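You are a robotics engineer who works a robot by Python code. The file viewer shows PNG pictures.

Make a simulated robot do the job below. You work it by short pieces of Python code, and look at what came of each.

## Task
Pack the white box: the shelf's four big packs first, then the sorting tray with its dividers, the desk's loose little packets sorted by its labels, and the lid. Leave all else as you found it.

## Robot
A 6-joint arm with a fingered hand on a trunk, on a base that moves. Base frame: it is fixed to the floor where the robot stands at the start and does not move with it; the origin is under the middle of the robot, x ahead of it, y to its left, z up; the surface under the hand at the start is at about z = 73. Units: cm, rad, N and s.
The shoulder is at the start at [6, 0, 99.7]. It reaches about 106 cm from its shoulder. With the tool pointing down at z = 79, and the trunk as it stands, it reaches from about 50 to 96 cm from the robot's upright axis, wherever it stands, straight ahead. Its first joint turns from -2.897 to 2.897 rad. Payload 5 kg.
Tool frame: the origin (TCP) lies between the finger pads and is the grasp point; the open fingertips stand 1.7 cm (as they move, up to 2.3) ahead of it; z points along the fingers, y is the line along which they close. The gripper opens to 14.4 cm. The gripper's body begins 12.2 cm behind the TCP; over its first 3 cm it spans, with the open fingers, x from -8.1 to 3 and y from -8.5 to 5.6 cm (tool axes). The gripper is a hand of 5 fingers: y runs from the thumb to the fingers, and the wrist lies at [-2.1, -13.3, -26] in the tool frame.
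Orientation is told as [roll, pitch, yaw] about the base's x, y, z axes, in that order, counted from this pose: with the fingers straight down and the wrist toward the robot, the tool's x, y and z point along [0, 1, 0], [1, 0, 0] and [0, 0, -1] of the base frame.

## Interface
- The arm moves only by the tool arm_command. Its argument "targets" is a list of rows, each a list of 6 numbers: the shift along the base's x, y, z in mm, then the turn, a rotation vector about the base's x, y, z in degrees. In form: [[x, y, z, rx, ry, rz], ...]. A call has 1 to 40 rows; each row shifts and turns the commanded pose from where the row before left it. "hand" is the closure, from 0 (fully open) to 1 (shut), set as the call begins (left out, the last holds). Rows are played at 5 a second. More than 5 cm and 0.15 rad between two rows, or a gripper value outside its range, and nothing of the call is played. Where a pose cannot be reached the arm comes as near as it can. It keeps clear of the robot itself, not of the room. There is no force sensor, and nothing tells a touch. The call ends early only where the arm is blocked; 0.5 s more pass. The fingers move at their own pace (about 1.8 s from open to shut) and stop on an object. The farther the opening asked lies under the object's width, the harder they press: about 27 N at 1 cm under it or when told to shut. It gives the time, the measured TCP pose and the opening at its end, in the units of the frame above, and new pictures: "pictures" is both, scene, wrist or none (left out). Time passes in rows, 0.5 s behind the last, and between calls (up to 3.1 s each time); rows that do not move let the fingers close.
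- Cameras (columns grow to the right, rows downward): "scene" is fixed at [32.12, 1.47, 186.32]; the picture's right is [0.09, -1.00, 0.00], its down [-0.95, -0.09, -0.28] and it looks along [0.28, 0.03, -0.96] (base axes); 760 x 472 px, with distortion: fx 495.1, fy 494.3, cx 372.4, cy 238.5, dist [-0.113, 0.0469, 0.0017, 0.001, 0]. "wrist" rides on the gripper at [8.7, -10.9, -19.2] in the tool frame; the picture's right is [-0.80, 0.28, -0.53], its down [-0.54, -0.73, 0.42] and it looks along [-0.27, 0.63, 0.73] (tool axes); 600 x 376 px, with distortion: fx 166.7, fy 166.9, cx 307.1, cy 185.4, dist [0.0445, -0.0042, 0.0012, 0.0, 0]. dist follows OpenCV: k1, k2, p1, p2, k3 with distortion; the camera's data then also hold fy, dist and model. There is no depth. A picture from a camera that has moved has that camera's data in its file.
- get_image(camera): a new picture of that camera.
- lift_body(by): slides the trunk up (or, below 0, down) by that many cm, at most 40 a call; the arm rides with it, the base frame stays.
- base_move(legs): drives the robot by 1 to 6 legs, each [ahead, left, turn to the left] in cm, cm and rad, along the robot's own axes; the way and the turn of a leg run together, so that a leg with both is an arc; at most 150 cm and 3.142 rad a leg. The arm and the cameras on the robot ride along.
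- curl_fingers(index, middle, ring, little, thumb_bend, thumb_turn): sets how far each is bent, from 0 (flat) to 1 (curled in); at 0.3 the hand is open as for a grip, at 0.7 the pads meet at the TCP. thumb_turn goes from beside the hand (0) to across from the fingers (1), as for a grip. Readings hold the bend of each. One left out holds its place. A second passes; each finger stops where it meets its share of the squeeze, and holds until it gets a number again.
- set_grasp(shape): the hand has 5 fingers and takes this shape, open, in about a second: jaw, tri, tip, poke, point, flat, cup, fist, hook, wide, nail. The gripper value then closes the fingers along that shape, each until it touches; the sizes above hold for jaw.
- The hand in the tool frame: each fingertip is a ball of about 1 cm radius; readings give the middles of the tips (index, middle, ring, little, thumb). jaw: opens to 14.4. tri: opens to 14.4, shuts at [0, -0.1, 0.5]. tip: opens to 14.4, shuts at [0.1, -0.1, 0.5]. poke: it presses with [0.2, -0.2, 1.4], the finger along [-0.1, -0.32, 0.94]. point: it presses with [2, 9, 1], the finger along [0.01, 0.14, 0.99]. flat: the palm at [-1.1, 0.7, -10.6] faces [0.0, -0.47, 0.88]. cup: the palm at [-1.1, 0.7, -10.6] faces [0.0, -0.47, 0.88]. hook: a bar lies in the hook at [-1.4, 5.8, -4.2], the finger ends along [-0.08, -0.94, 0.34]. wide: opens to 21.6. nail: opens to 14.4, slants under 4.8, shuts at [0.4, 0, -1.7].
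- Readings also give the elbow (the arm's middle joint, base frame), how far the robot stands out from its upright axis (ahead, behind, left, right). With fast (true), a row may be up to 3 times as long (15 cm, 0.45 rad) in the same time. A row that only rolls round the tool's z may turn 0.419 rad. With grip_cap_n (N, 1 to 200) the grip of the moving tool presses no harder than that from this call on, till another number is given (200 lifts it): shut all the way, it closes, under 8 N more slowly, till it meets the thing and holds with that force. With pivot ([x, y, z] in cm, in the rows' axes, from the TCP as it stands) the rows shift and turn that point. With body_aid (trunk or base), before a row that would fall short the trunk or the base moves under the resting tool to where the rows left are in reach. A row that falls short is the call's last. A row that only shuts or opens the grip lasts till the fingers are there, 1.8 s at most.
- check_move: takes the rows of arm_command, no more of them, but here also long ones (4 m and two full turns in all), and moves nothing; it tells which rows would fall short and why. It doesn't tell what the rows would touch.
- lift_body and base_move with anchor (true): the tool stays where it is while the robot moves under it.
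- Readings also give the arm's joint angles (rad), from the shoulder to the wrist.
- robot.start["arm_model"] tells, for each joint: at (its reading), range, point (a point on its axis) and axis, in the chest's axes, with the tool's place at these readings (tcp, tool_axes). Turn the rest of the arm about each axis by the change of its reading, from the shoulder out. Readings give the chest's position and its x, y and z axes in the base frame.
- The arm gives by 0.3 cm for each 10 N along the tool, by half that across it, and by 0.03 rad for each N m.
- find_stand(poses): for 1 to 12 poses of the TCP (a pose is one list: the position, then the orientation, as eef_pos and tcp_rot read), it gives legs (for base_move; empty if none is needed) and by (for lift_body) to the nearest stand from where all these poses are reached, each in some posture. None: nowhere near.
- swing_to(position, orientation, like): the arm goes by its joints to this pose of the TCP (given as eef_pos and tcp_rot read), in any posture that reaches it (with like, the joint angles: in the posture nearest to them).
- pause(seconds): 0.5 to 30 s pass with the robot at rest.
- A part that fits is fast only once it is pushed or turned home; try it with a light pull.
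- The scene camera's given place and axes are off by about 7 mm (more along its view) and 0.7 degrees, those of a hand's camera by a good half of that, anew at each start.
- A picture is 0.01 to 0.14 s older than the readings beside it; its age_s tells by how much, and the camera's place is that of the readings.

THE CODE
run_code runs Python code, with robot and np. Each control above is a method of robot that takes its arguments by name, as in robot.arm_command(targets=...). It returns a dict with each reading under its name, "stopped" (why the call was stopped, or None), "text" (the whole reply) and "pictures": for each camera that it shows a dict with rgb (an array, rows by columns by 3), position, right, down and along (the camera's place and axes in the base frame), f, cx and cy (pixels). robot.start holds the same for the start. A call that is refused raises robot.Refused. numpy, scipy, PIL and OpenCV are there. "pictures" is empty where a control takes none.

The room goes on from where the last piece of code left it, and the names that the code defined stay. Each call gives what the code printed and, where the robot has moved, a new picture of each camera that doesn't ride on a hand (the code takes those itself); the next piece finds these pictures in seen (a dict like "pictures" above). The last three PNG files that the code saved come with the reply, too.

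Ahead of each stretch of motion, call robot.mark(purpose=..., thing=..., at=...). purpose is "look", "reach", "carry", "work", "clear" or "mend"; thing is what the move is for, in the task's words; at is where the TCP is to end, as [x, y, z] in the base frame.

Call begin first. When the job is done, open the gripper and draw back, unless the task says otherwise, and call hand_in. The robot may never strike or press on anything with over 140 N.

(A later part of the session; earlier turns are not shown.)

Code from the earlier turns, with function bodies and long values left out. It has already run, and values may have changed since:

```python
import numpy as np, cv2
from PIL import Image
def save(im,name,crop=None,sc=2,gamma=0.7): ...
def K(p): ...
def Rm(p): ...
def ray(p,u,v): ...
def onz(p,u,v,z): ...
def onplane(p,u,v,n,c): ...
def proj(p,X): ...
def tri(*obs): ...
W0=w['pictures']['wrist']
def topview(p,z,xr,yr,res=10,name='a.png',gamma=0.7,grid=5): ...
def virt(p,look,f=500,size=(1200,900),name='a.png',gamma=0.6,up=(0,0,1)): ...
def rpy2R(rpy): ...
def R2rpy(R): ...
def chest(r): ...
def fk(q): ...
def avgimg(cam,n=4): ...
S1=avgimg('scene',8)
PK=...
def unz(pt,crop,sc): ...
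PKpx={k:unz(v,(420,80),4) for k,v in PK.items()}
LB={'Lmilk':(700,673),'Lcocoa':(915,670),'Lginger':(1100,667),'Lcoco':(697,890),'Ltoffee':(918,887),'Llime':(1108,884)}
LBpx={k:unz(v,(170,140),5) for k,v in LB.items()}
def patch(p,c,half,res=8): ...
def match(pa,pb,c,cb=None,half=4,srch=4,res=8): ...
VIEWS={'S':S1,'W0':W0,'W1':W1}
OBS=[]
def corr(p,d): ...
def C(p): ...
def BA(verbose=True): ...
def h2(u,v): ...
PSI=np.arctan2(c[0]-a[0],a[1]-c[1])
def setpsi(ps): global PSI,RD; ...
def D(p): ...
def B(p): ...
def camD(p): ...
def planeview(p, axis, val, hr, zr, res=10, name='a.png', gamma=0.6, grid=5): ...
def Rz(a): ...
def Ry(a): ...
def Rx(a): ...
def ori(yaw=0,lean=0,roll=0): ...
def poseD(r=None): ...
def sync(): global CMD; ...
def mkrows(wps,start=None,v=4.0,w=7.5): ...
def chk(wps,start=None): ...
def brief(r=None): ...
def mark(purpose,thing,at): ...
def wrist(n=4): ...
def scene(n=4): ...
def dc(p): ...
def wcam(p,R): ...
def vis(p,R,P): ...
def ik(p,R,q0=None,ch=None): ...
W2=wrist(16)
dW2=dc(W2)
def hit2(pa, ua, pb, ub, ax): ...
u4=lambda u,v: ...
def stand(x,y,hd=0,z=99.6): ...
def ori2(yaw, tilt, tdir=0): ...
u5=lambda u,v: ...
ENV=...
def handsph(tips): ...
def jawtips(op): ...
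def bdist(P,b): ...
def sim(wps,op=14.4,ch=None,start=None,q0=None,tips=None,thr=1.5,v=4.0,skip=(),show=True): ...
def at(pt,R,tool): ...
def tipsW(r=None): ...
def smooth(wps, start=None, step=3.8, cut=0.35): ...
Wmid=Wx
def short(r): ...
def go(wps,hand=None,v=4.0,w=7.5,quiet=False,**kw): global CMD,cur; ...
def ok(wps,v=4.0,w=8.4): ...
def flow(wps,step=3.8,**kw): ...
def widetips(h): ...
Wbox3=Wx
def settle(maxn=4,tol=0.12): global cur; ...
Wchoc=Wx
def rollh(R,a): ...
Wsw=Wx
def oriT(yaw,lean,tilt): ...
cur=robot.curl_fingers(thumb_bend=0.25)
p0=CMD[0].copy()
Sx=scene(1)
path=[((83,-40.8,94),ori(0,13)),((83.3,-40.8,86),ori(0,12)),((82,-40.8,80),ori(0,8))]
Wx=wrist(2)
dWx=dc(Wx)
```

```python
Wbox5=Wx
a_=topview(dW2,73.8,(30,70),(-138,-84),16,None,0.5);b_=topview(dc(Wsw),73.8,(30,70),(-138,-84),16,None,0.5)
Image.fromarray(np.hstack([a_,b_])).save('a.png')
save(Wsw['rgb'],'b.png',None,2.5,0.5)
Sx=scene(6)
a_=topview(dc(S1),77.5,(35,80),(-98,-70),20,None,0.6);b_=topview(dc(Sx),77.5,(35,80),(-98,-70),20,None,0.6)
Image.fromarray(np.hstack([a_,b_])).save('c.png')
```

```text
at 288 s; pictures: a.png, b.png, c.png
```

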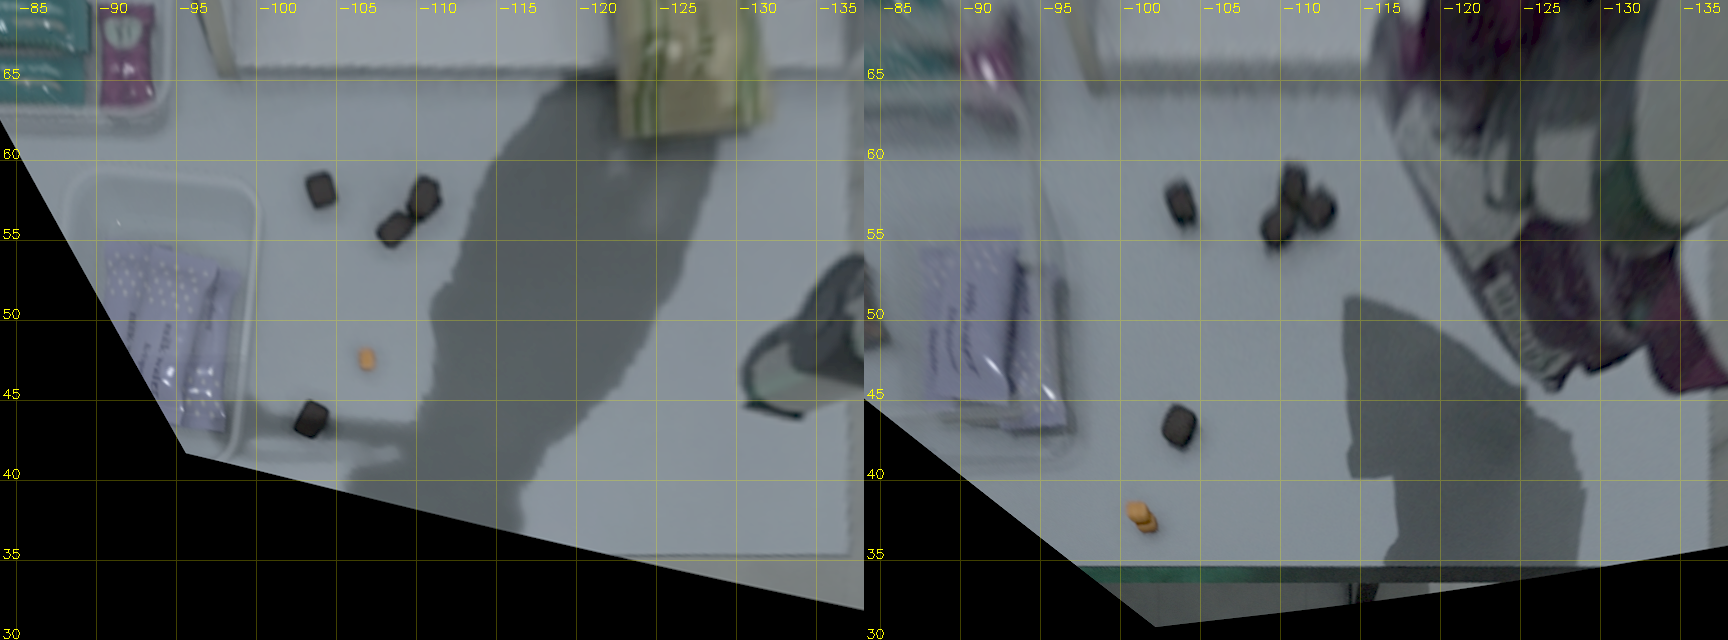

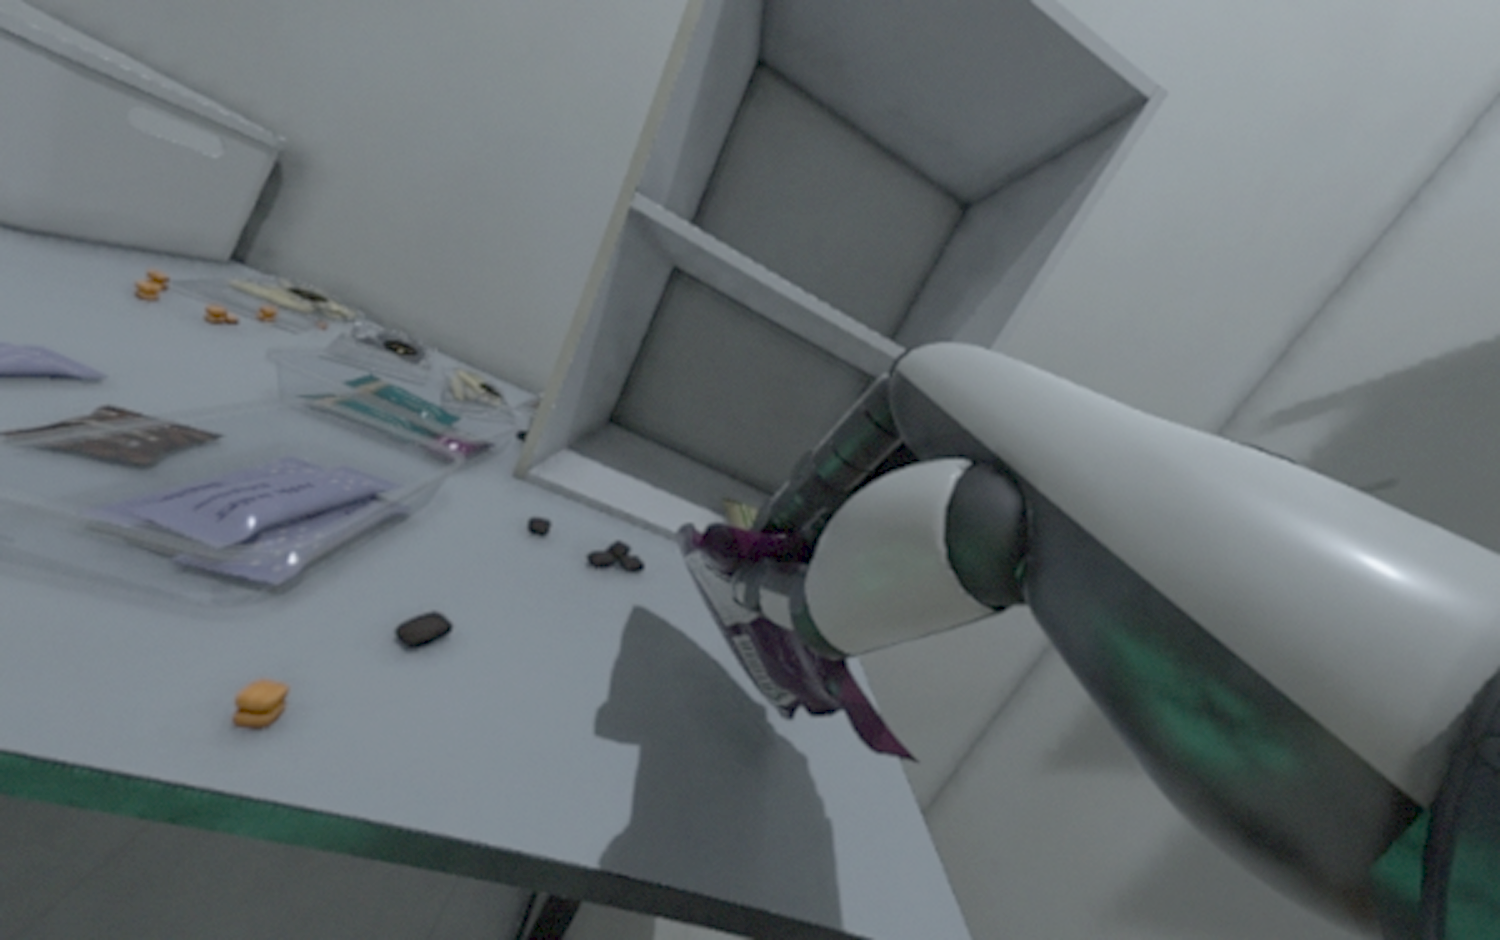

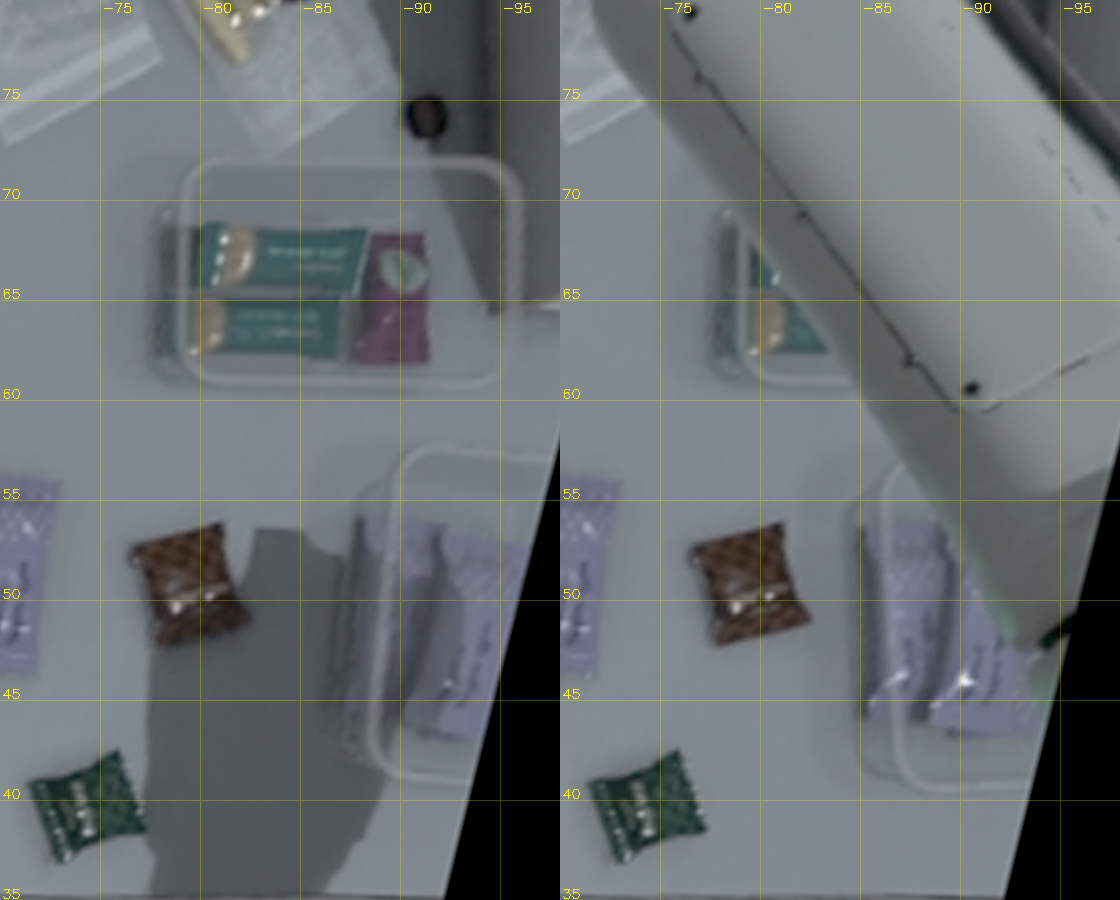

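```python
def orange(p,name,sc=2,crop=None):
    im=p['rgb'].astype(np.float32);g=im.mean(2,keepdims=True);out=np.clip((g+(im-g)*3.5)*1.5,0,255).astype(np.uint8);save(out,name,crop,sc,0.9)
orange(Sx,'a.png',4,(500,300,760,472));orange(Wchoc,'b.png',2.4);orange(Wbox5,'c.png',4,(150,150,420,376))
```

```text
at 288 s; pictures: a.png, b.png, c.png
```

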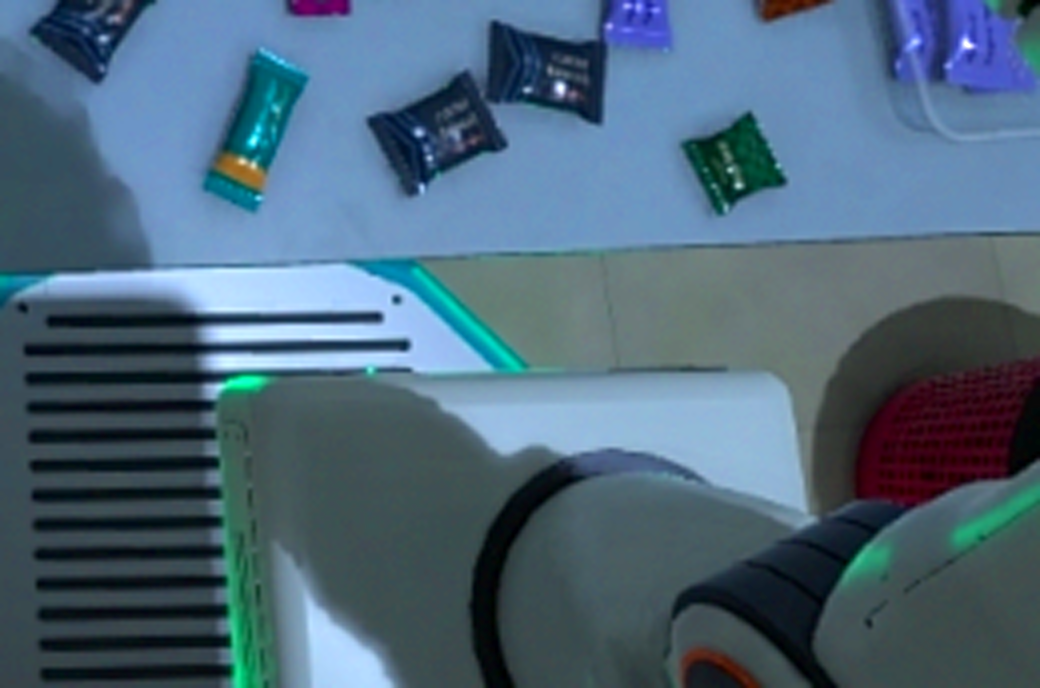

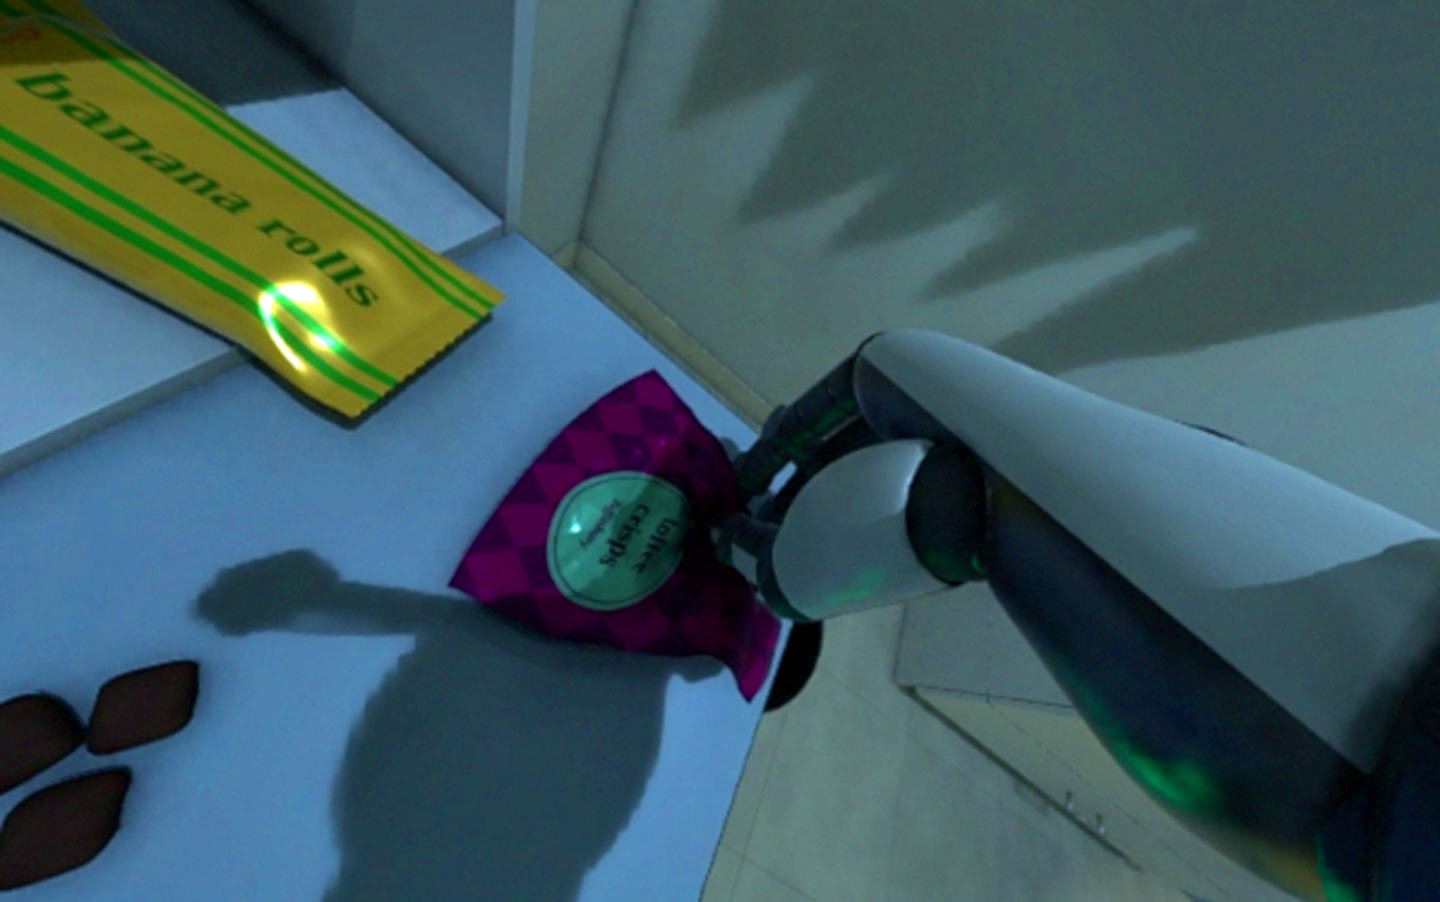

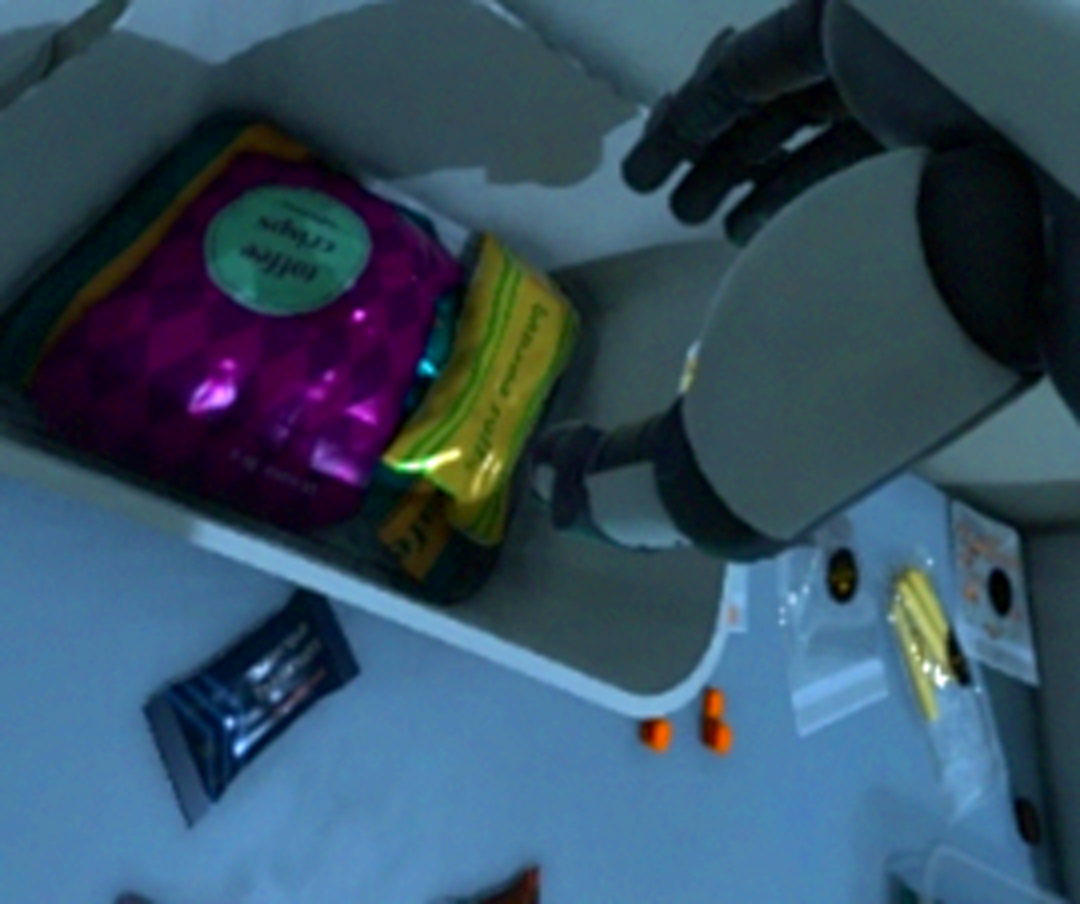

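```python
sync()
ENV['tray']=(41,64.6,-14.2,18.2,73.5,79.2)
ch=stand(3.5,-27,-1.6,99.7)
for k,(p,R) in {'tray':((52.8,2.2,76.5),ori(0,0)),'mid':((56,-20,98),ori(0,0)),'box':((82.7,-35,96),ori(0,0)),'long':((56.5,35,77.5),oriT(90,0,10)),'short':((55,25.5,77.5),oriT(90,0,20)),'shortput':((82.7,-41,96),oriT(90,0,20))}.items():
    q,e,_=ik(p,R,[0,0.4,0,1.5,0,0.8,0],ch);print(k,round(e,1),q)
mark('reach',"the sorting tray",(52.8,2.2,77))
flow([((72,-38,98),ori(0,1)),((60,-33,95),ori(0,0))],hand=0.45)
def legto(x,y,hd=None):
    bx,by,h=cur['robot x, y, heading'];t=B((x,y,0))[:2]-np.array([bx,by]);dh=0 if hd is None else PSI+np.radians(hd)-h
    c,s_=np.cos(h+dh/2),np.sin(h+dh/2);return [float(c*t[0]+s_*t[1]),float(-s_*t[0]+c*t[1]),float(dh)]
cur=robot.base_move(legs=[legto(3.3,-27)]);sync();brief();print(D(cur['chest position']),cur['robot x, y, heading'])
W8=wrist(8);dW8=dc(W8);S2=scene(8)
save(W8['rgb'],'a.png',None,2.4,0.6);orange(S2,'b.png',4,(480,330,760,472))
```

```text
tray 0.0 [-0.76  0.26  0.    2.24 -1.4   0.51  1.74]
mid 0.0 [-0.18 -0.29  0.    2.22 -0.34  0.67  0.09]
box 0.0 [ 0.14  0.49  0.    1.35 -0.04  0.78 -0.46]
long 0.0 [-0.86  0.83  0.    1.27  0.48  0.62 -1.43]
short 0.0 [-0.82  0.56  0.    1.75  0.96  0.31 -1.91]
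shortput 0.0 [ 0.36  0.93  0.    0.66  0.13  1.86 -2.69]
t 290.1 tcp [ 60.11 -32.78  94.77] err [ 0.11  0.22 -0.23] rot err [-0.23  0.23  0.03] open 11.99 q [-0.747, -0.07, 0.0, 2.087, -0.864, 0.838, 0.904] trunk [-40.6, 18.4]  
t 292.4 tcp [52.92  1.39 95.09] err [0. 0. 0.] rot err [0. 0. 0.] open 11.99 q [-0.744, -0.072, 0.0, 2.087, -0.86, 0.838, 0.899] trunk [-40.6, 18.4]  
[  3.58 -26.92  99.66] [6.31, -26.11, 0.081]
at 292 s; pictures: scene, a.png, b.png
```

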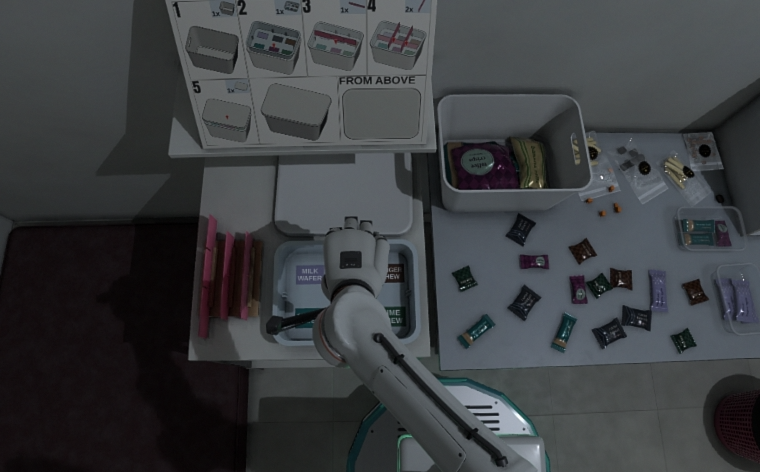

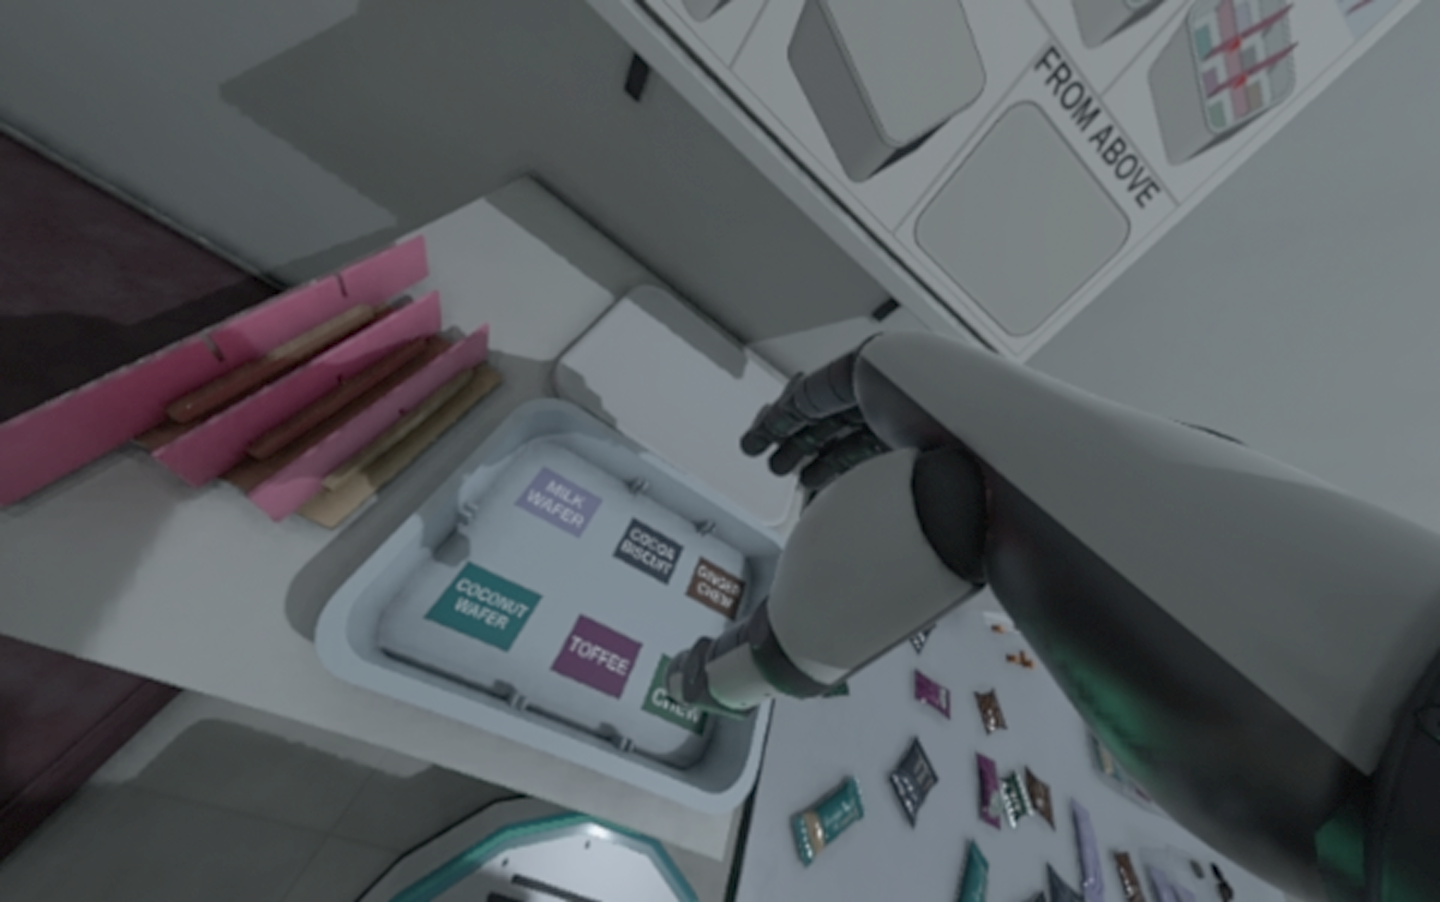

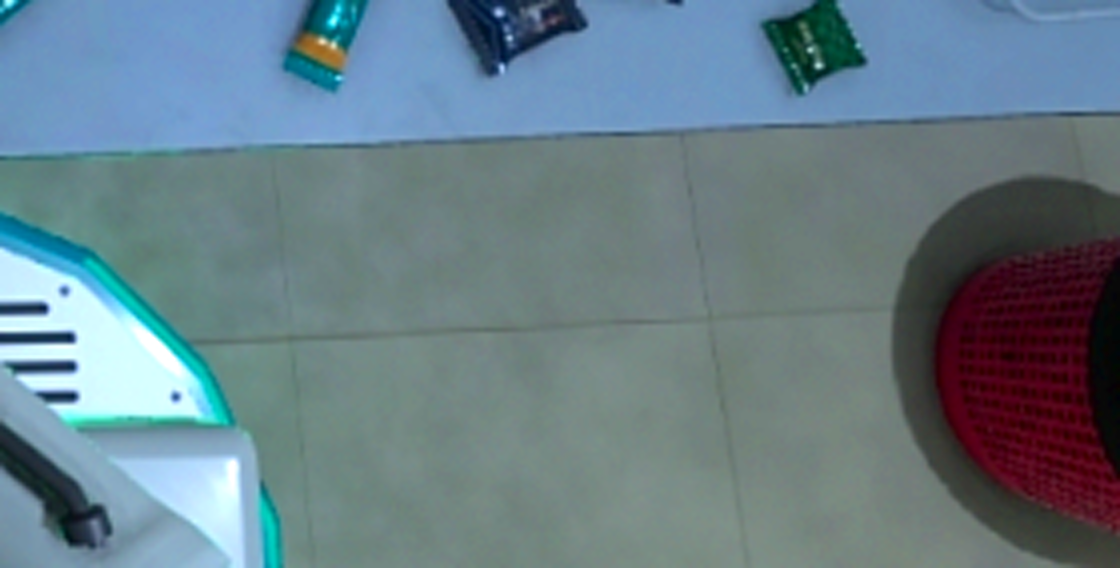

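```python
def addview(vn,p,feats,half=3.5,thr=0.82,ref='S'):
    VIEWS[vn]=p;n=0
    for k,px,z in feats:
        c=onz(C(VIEWS[ref]),*px,z);q,mx=match(C(VIEWS[ref]),C(p),c,half=half,srch=1.5)
        if q is None or mx<thr: continue
        uv=proj(C(p),q)
        if not(8<uv[0]<592 and 8<uv[1]<368): continue
        OBS.append((k,vn,uv));n+=1
        if not any(o[0]==k and o[1]==ref for o in OBS): OBS.append((k,ref,np.array(px)))
        print(vn,k,(q-c)[:2],round(mx,2),end=' | ')
    print()
FE=[(k,px,73.6) for k,px in PKpx.items()]+[(k,px,73.9) for k,px in LBpx.items()]
SH={'sh1':(232,300),'sh2':(530,175),'sh3':(850,150)}
addview('W8',W8,FE);addview('Wmid',Wmid,FE);addview('Wb3',Wbox3,FE);addview('W2',W2,FE)
PTS,CAMS=BA(False);print({k:PTS[k].round(2) for k in LB if k in PTS},np.mean([PTS[k][2] for k in PK if k in PTS]))
def overlay(p,P,name,sc=3,crop=None,gamma=0.55,rad=None,lines=None):
    im=p['rgb'];crop=crop or (0,0,im.shape[1],im.shape[0]);o=cv2.resize(im[crop[1]:crop[3],crop[0]:crop[2]],None,fx=sc,fy=sc,interpolation=cv2.INTER_CUBIC);o=(255*(o/255.)**gamma).astype(np.uint8)
    f=lambda X:((np.atleast_2d(proj(p,X))-crop[:2]+.5)*sc-.5)
    for X in P:
        u=f(X)[0];cv2.drawMarker(o,tuple(u.round().astype(int)),(255,255,0),0,9,1)
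        if rad:
            d=np.array(X)-p['position'];d/=np.linalg.norm(d);a=np.cross(d,[0,0,1.]);a/=np.linalg.norm(a);b=np.cross(d,a)
            cv2.polylines(o,[f([X+rad*(a*np.cos(t)+b*np.sin(t)) for t in np.linspace(0,6.29,30)]).round().astype(np.int32)],False,(255,255,0),1)
    for L in lines or []:
        L=np.array(L,float);LL=np.vstack([np.linspace(L[i],L[i+1],12) for i in range(len(L)-1)]);cv2.polylines(o,[(f(LL)*16).round().astype(np.int32)],False,(255,255,0),1,cv2.LINE_AA,4)
    Image.fromarray(o).save(name)
dW8=dc(W8);dS=dc(S1)
overlay(dW8,tipsW(),'a.png',7,(260,130,400,320),rad=1.0)
overlay(dc(S2),list(tipsW()),'b.png',7,(260,190,400,360),rad=1.0)
```

```text
W8 toffee1 [ 0.05 -0.21] 0.89 | W8 cocoa2 [-0.02  0.06] 0.89 | W8 coco1 [ 0.12 -0.11] 0.85 | W8 ginger1 [-0.1   0.22] 0.93 | W8 milk1 [-0.12  0.03] 0.85 | W8 Lmilk [-0.06  0.11] 0.97 | W8 Lcocoa [-0.06  0.12] 0.97 | W8 Lginger [-0.07  0.11] 0.98 | W8 Lcoco [-0.07  0.1 ] 0.98 | W8 Ltoffee [-0.08  0.1 ] 0.98 | 
Wmid cocoa1 [ 0.06 -0.09] 0.88 | Wmid toffee1 [0.01 0.12] 0.93 | Wmid cocoa2 [ 0.13 -0.12] 0.85 | Wmid ginger1 [-0.01 -0.1 ] 0.95 | Wmid ginger2 [-0.12 -0.05] 0.84 | 


cost 14.5378074126386 188 S [ 0.21 -0.32 -0.54] [-0.16 -0.49  0.3 ] W [-0.12  0.03  0.02] [-0.06  0.37 -0.1 ]
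{'Lmilk': array([56.09, 17.14, 73.74]), 'Lcocoa': array([57.2 ,  7.13, 73.74]), 'Lginger': array([58.14, -1.43, 73.75]), 'Lcoco': array([45.97, 16.  , 73.74]), 'Ltoffee': array([47.09,  5.94, 73.74]), 'Llime': array([48.05, -2.6 , 73.75])} 73.47562663223098
at 292 s; pictures: a.png, b.png
```

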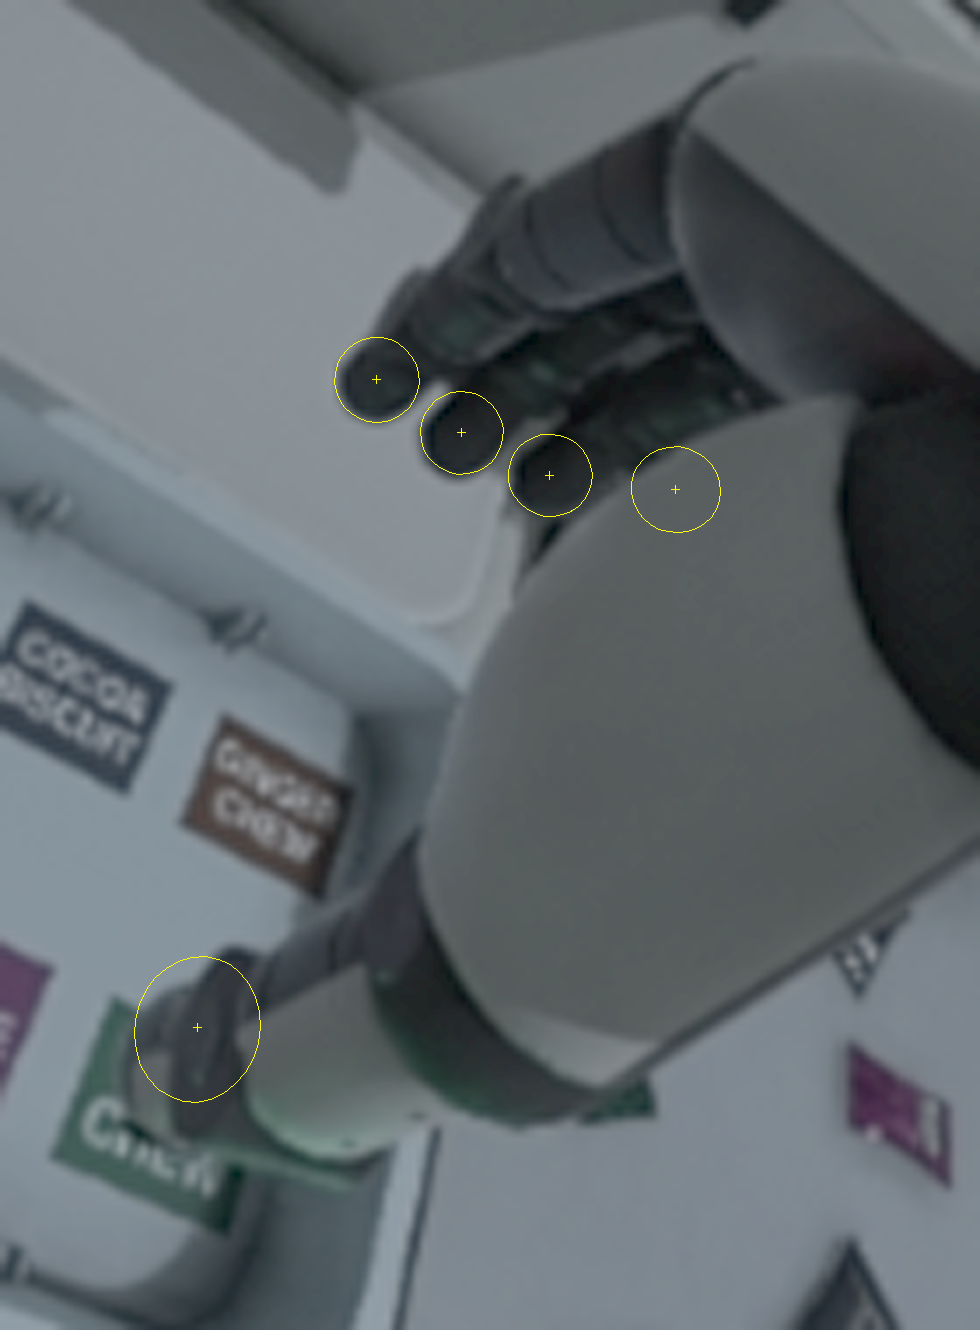

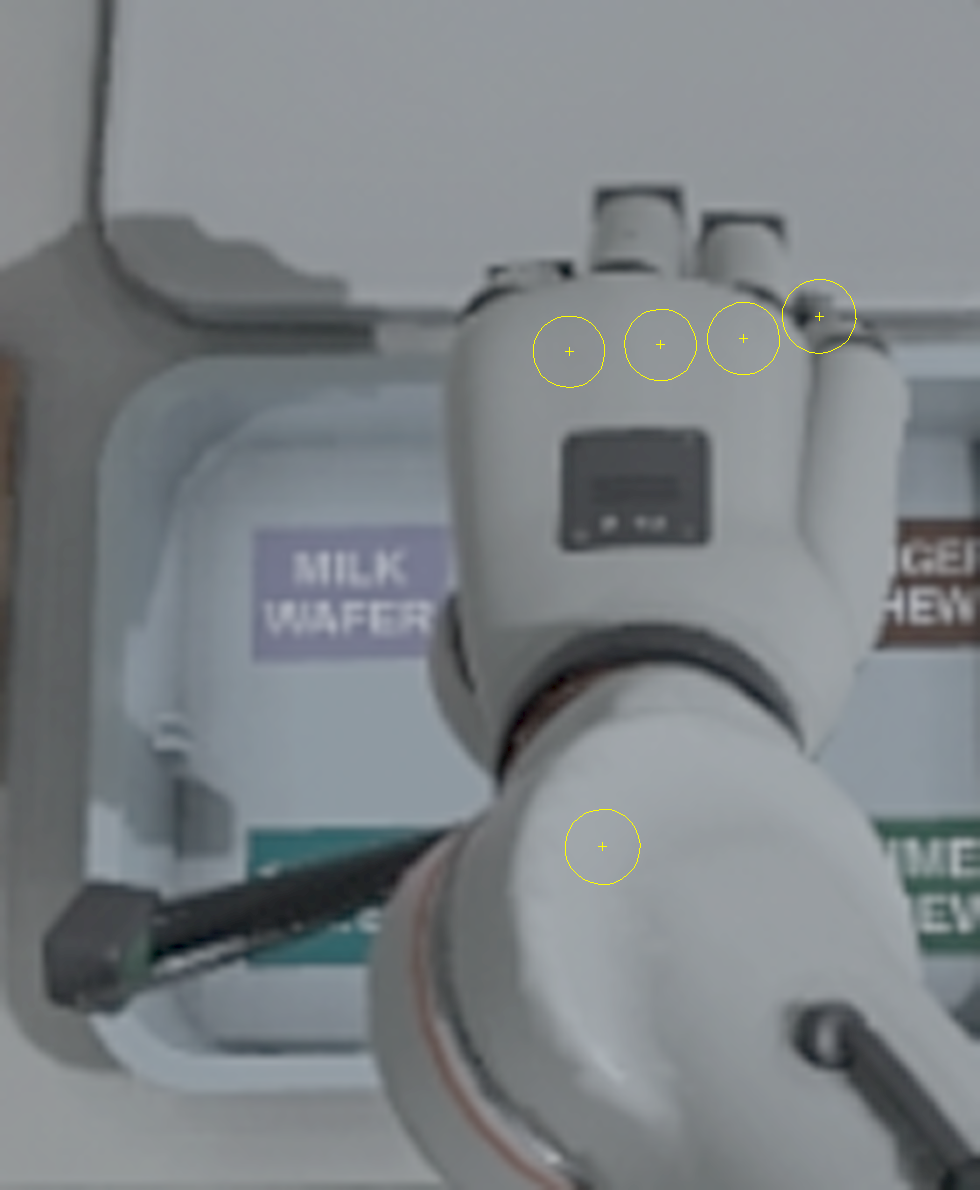

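```python
W8=wrist(16);VIEWS['W8']=W8;dW8=dc(W8);dW0=dc(W0)
a_=topview(dS,79.1,(38,68),(-17,21),24,None,grid=2);b_=topview(dW8,79.1,(38,68),(-17,21),24,None,grid=2)
Image.fromarray(np.hstack([a_,b_])).save('a.png')
a_=topview(dS,73.75,(38,68),(-17,21),24,None,grid=2);b_=topview(dW8,73.75,(38,68),(-17,21),24,None,grid=2)
Image.fromarray(np.hstack([a_,b_])).save('b.png')
VD=virt(dW8,(54,29,76),1500,(1500,800),'c.png',0.6)
```

```text
at 292 s; pictures: a.png, b.png, c.png
```

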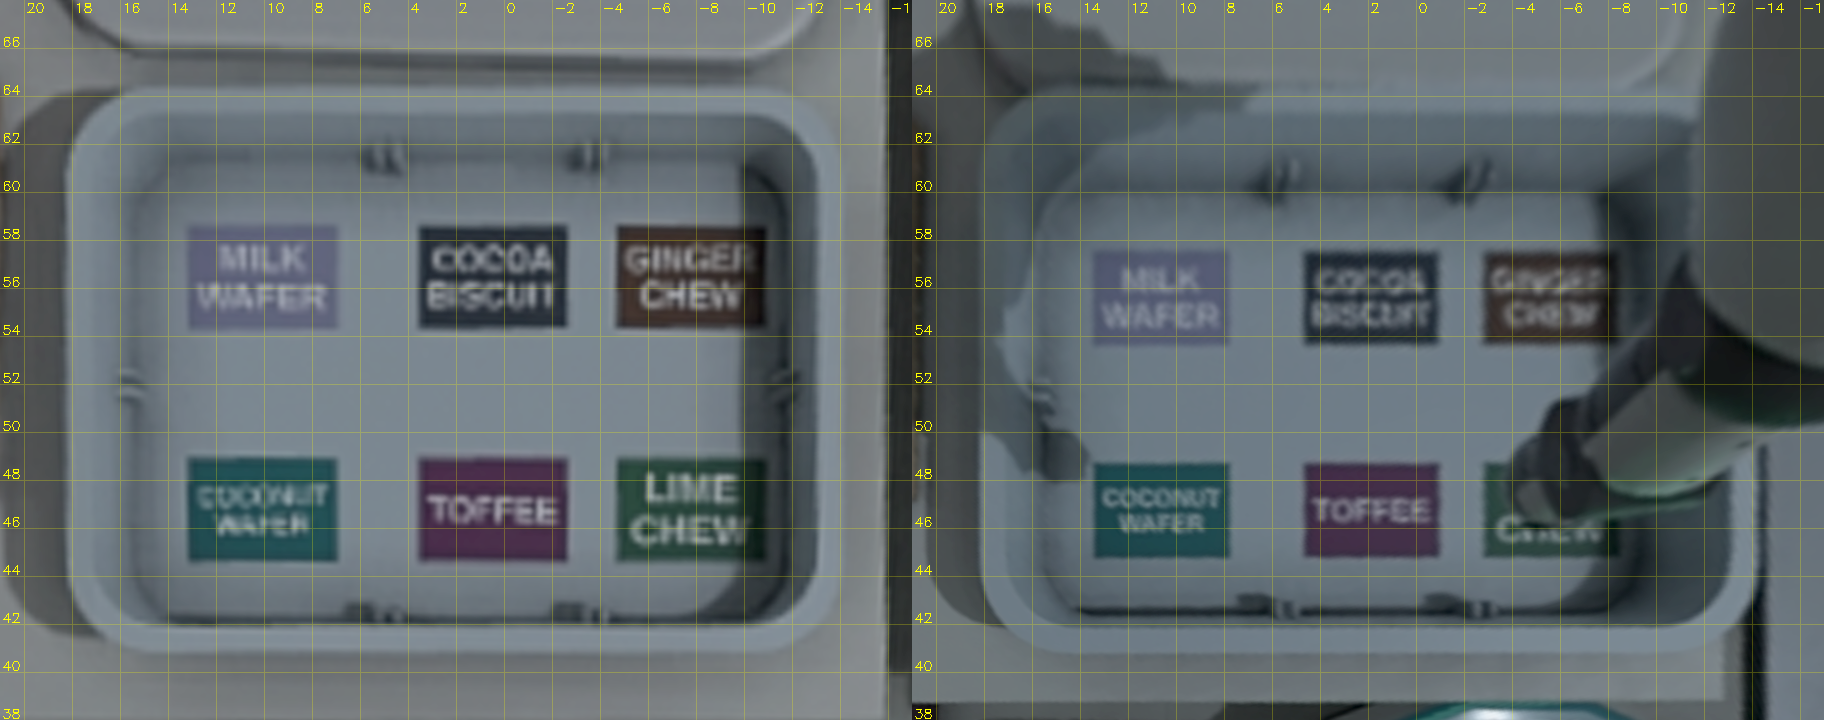

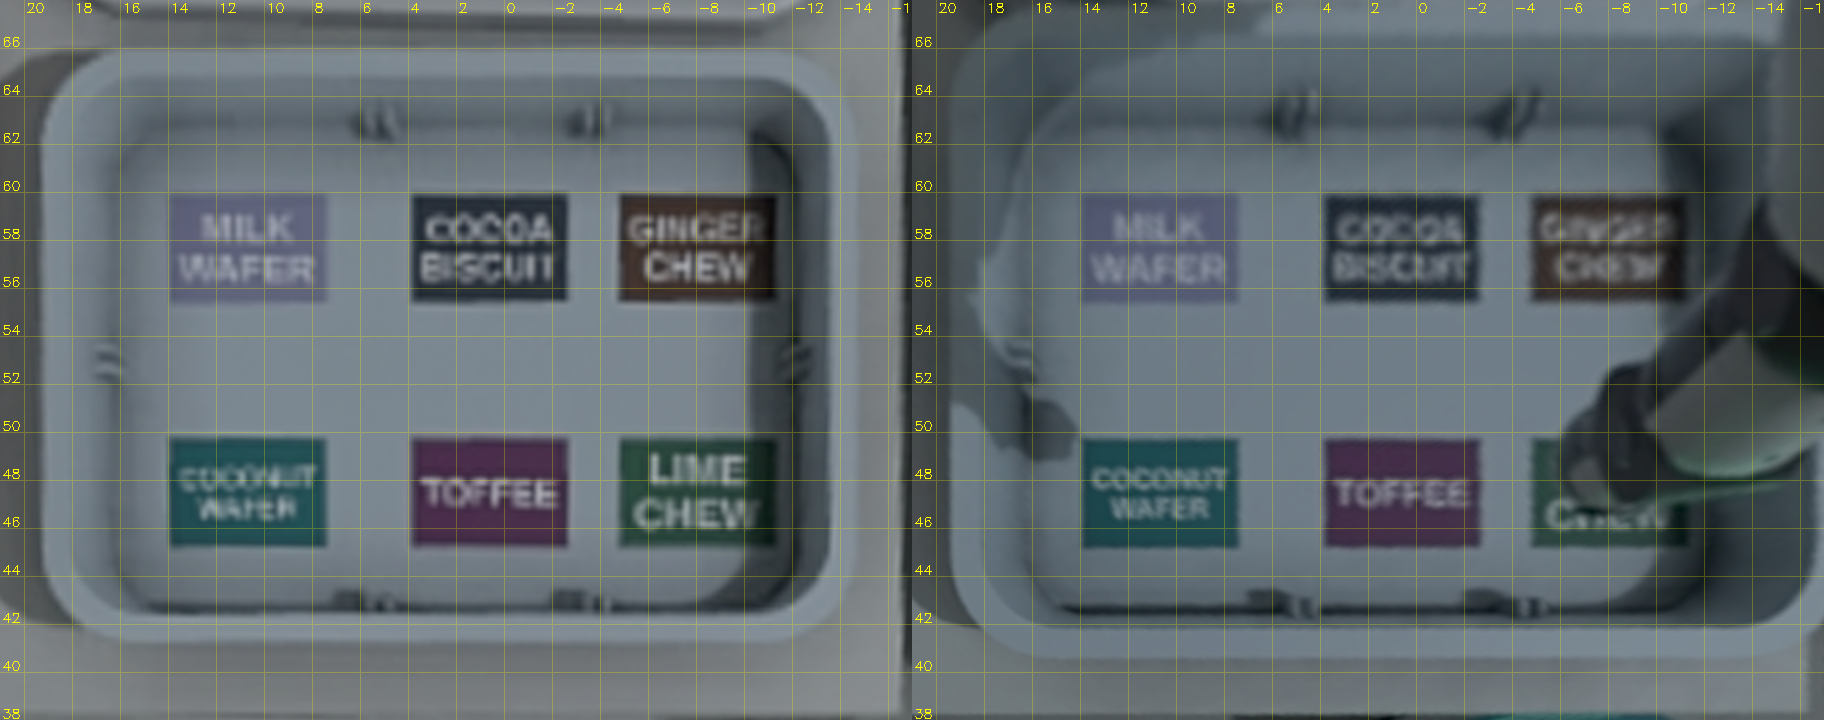

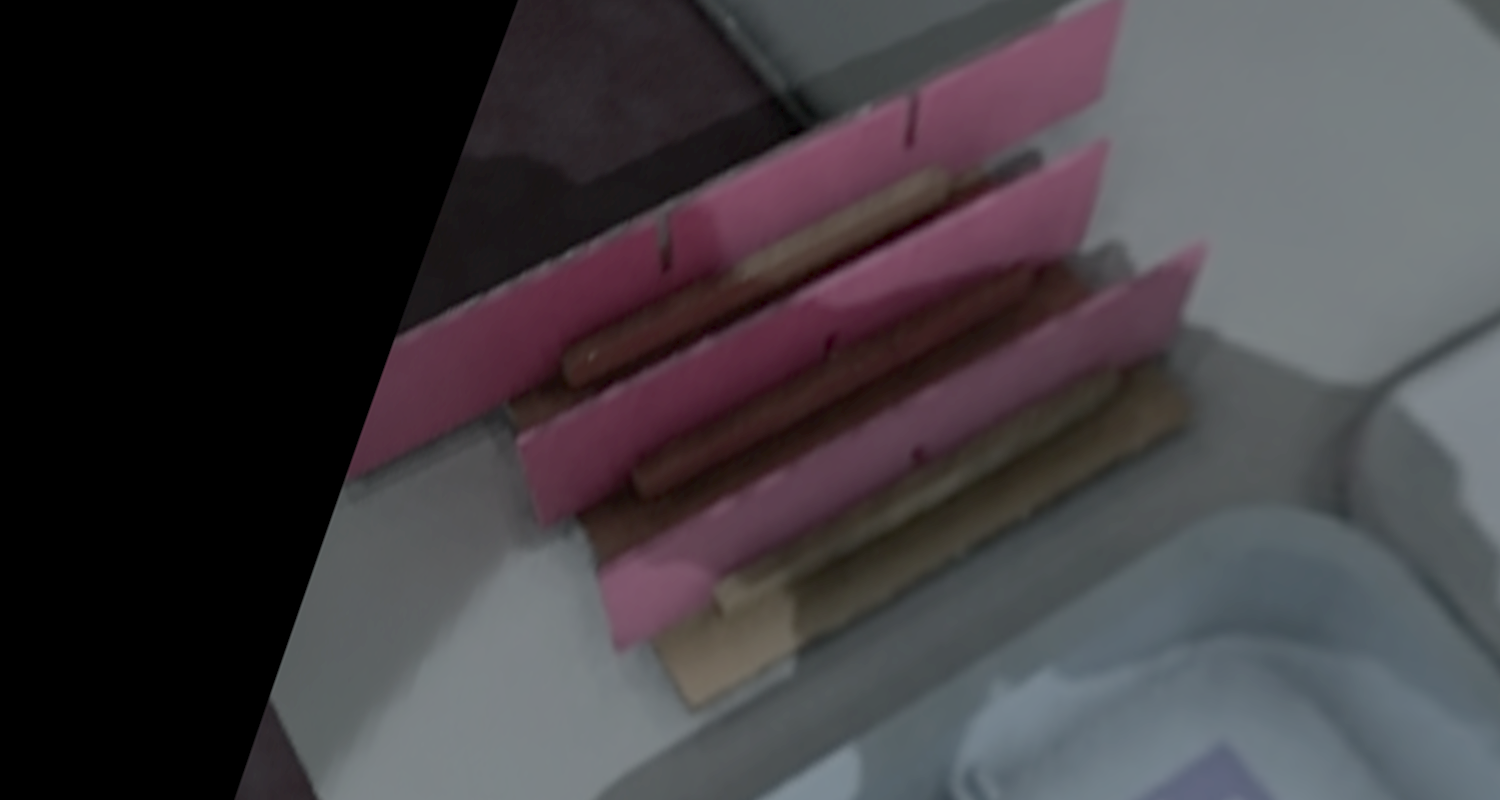

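```python
sync();ENV.pop('tray',None)
Rg=ori(0,4);gT=np.array([52.45,2.4,75.95])
path=[((52.6,2.3,82),Rg),(gT,Rg)]
sim(path,tips=widetips(0.38),thr=1.5);assert ok(path)
go([(*path[0],3.5),(*path[1],1.8)],hand=0.38,grip_cap_n=25);print(cur['fingertips'])
go([(None,None)],hand=0.16);print(cur['fingertips']);print(tipsW())
Wx=wrist(2);dWx=dc(Wx);virt(dWx,(53,2,76),450,(1100,900),'a.png',0.5);
```

```text
0 [52.6  2.3 82. ] err 0.0 dq 0.22 min|q6| 0.59 [-0.8   0.12  0.    2.27 -1.36  0.59  1.65] {}
1 [52.45  2.4  75.95] err 0.0 dq 0.17 min|q6| 0.55 [-0.81  0.26  0.    2.29 -1.64  0.55  1.99] {'side': (0.5, 'ttip')}
t 294.4 tcp [52.51  2.42 75.76] err [ 0.06  0.02 -0.19] rot err [-0.11 -0.13  0.14] open 13.64 q [-0.803, 0.262, 0.0, 2.292, -1.655, 0.555, 1.998] trunk [-40.6, 18.4]  
[[0.92, 7.62, 0.66], [-1.65, 7.72, 0.62], [-3.9, 7.82, 0.08], [-6.03, 7.31, -2.38], [-0.05, -7.77, 0.43]]
t 295.7 tcp [52.6   2.38 75.91] err [ 0.15 -0.02 -0.04] rot err [-0.17 -1.1  -0.04] open 18.59 q [-0.812, 0.26, 0.0, 2.297, -1.686, 0.572, 2.026] trunk [-40.6, 18.4]  
[[0.92, 9.7, -0.71], [-1.45, 9.38, -0.61], [-3.95, 10.01, -1.17], [-6.12, 9.77, -4.06], [-0.22, -9.17, -0.27]]
[[62.2   3.3  77.48]
 [61.89  0.93 77.36]
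 [62.46 -1.57 77.98]
 [61.96 -3.73 80.84]
 [43.44  2.17 75.36]]
at 296 s; pictures: scene, a.png
```

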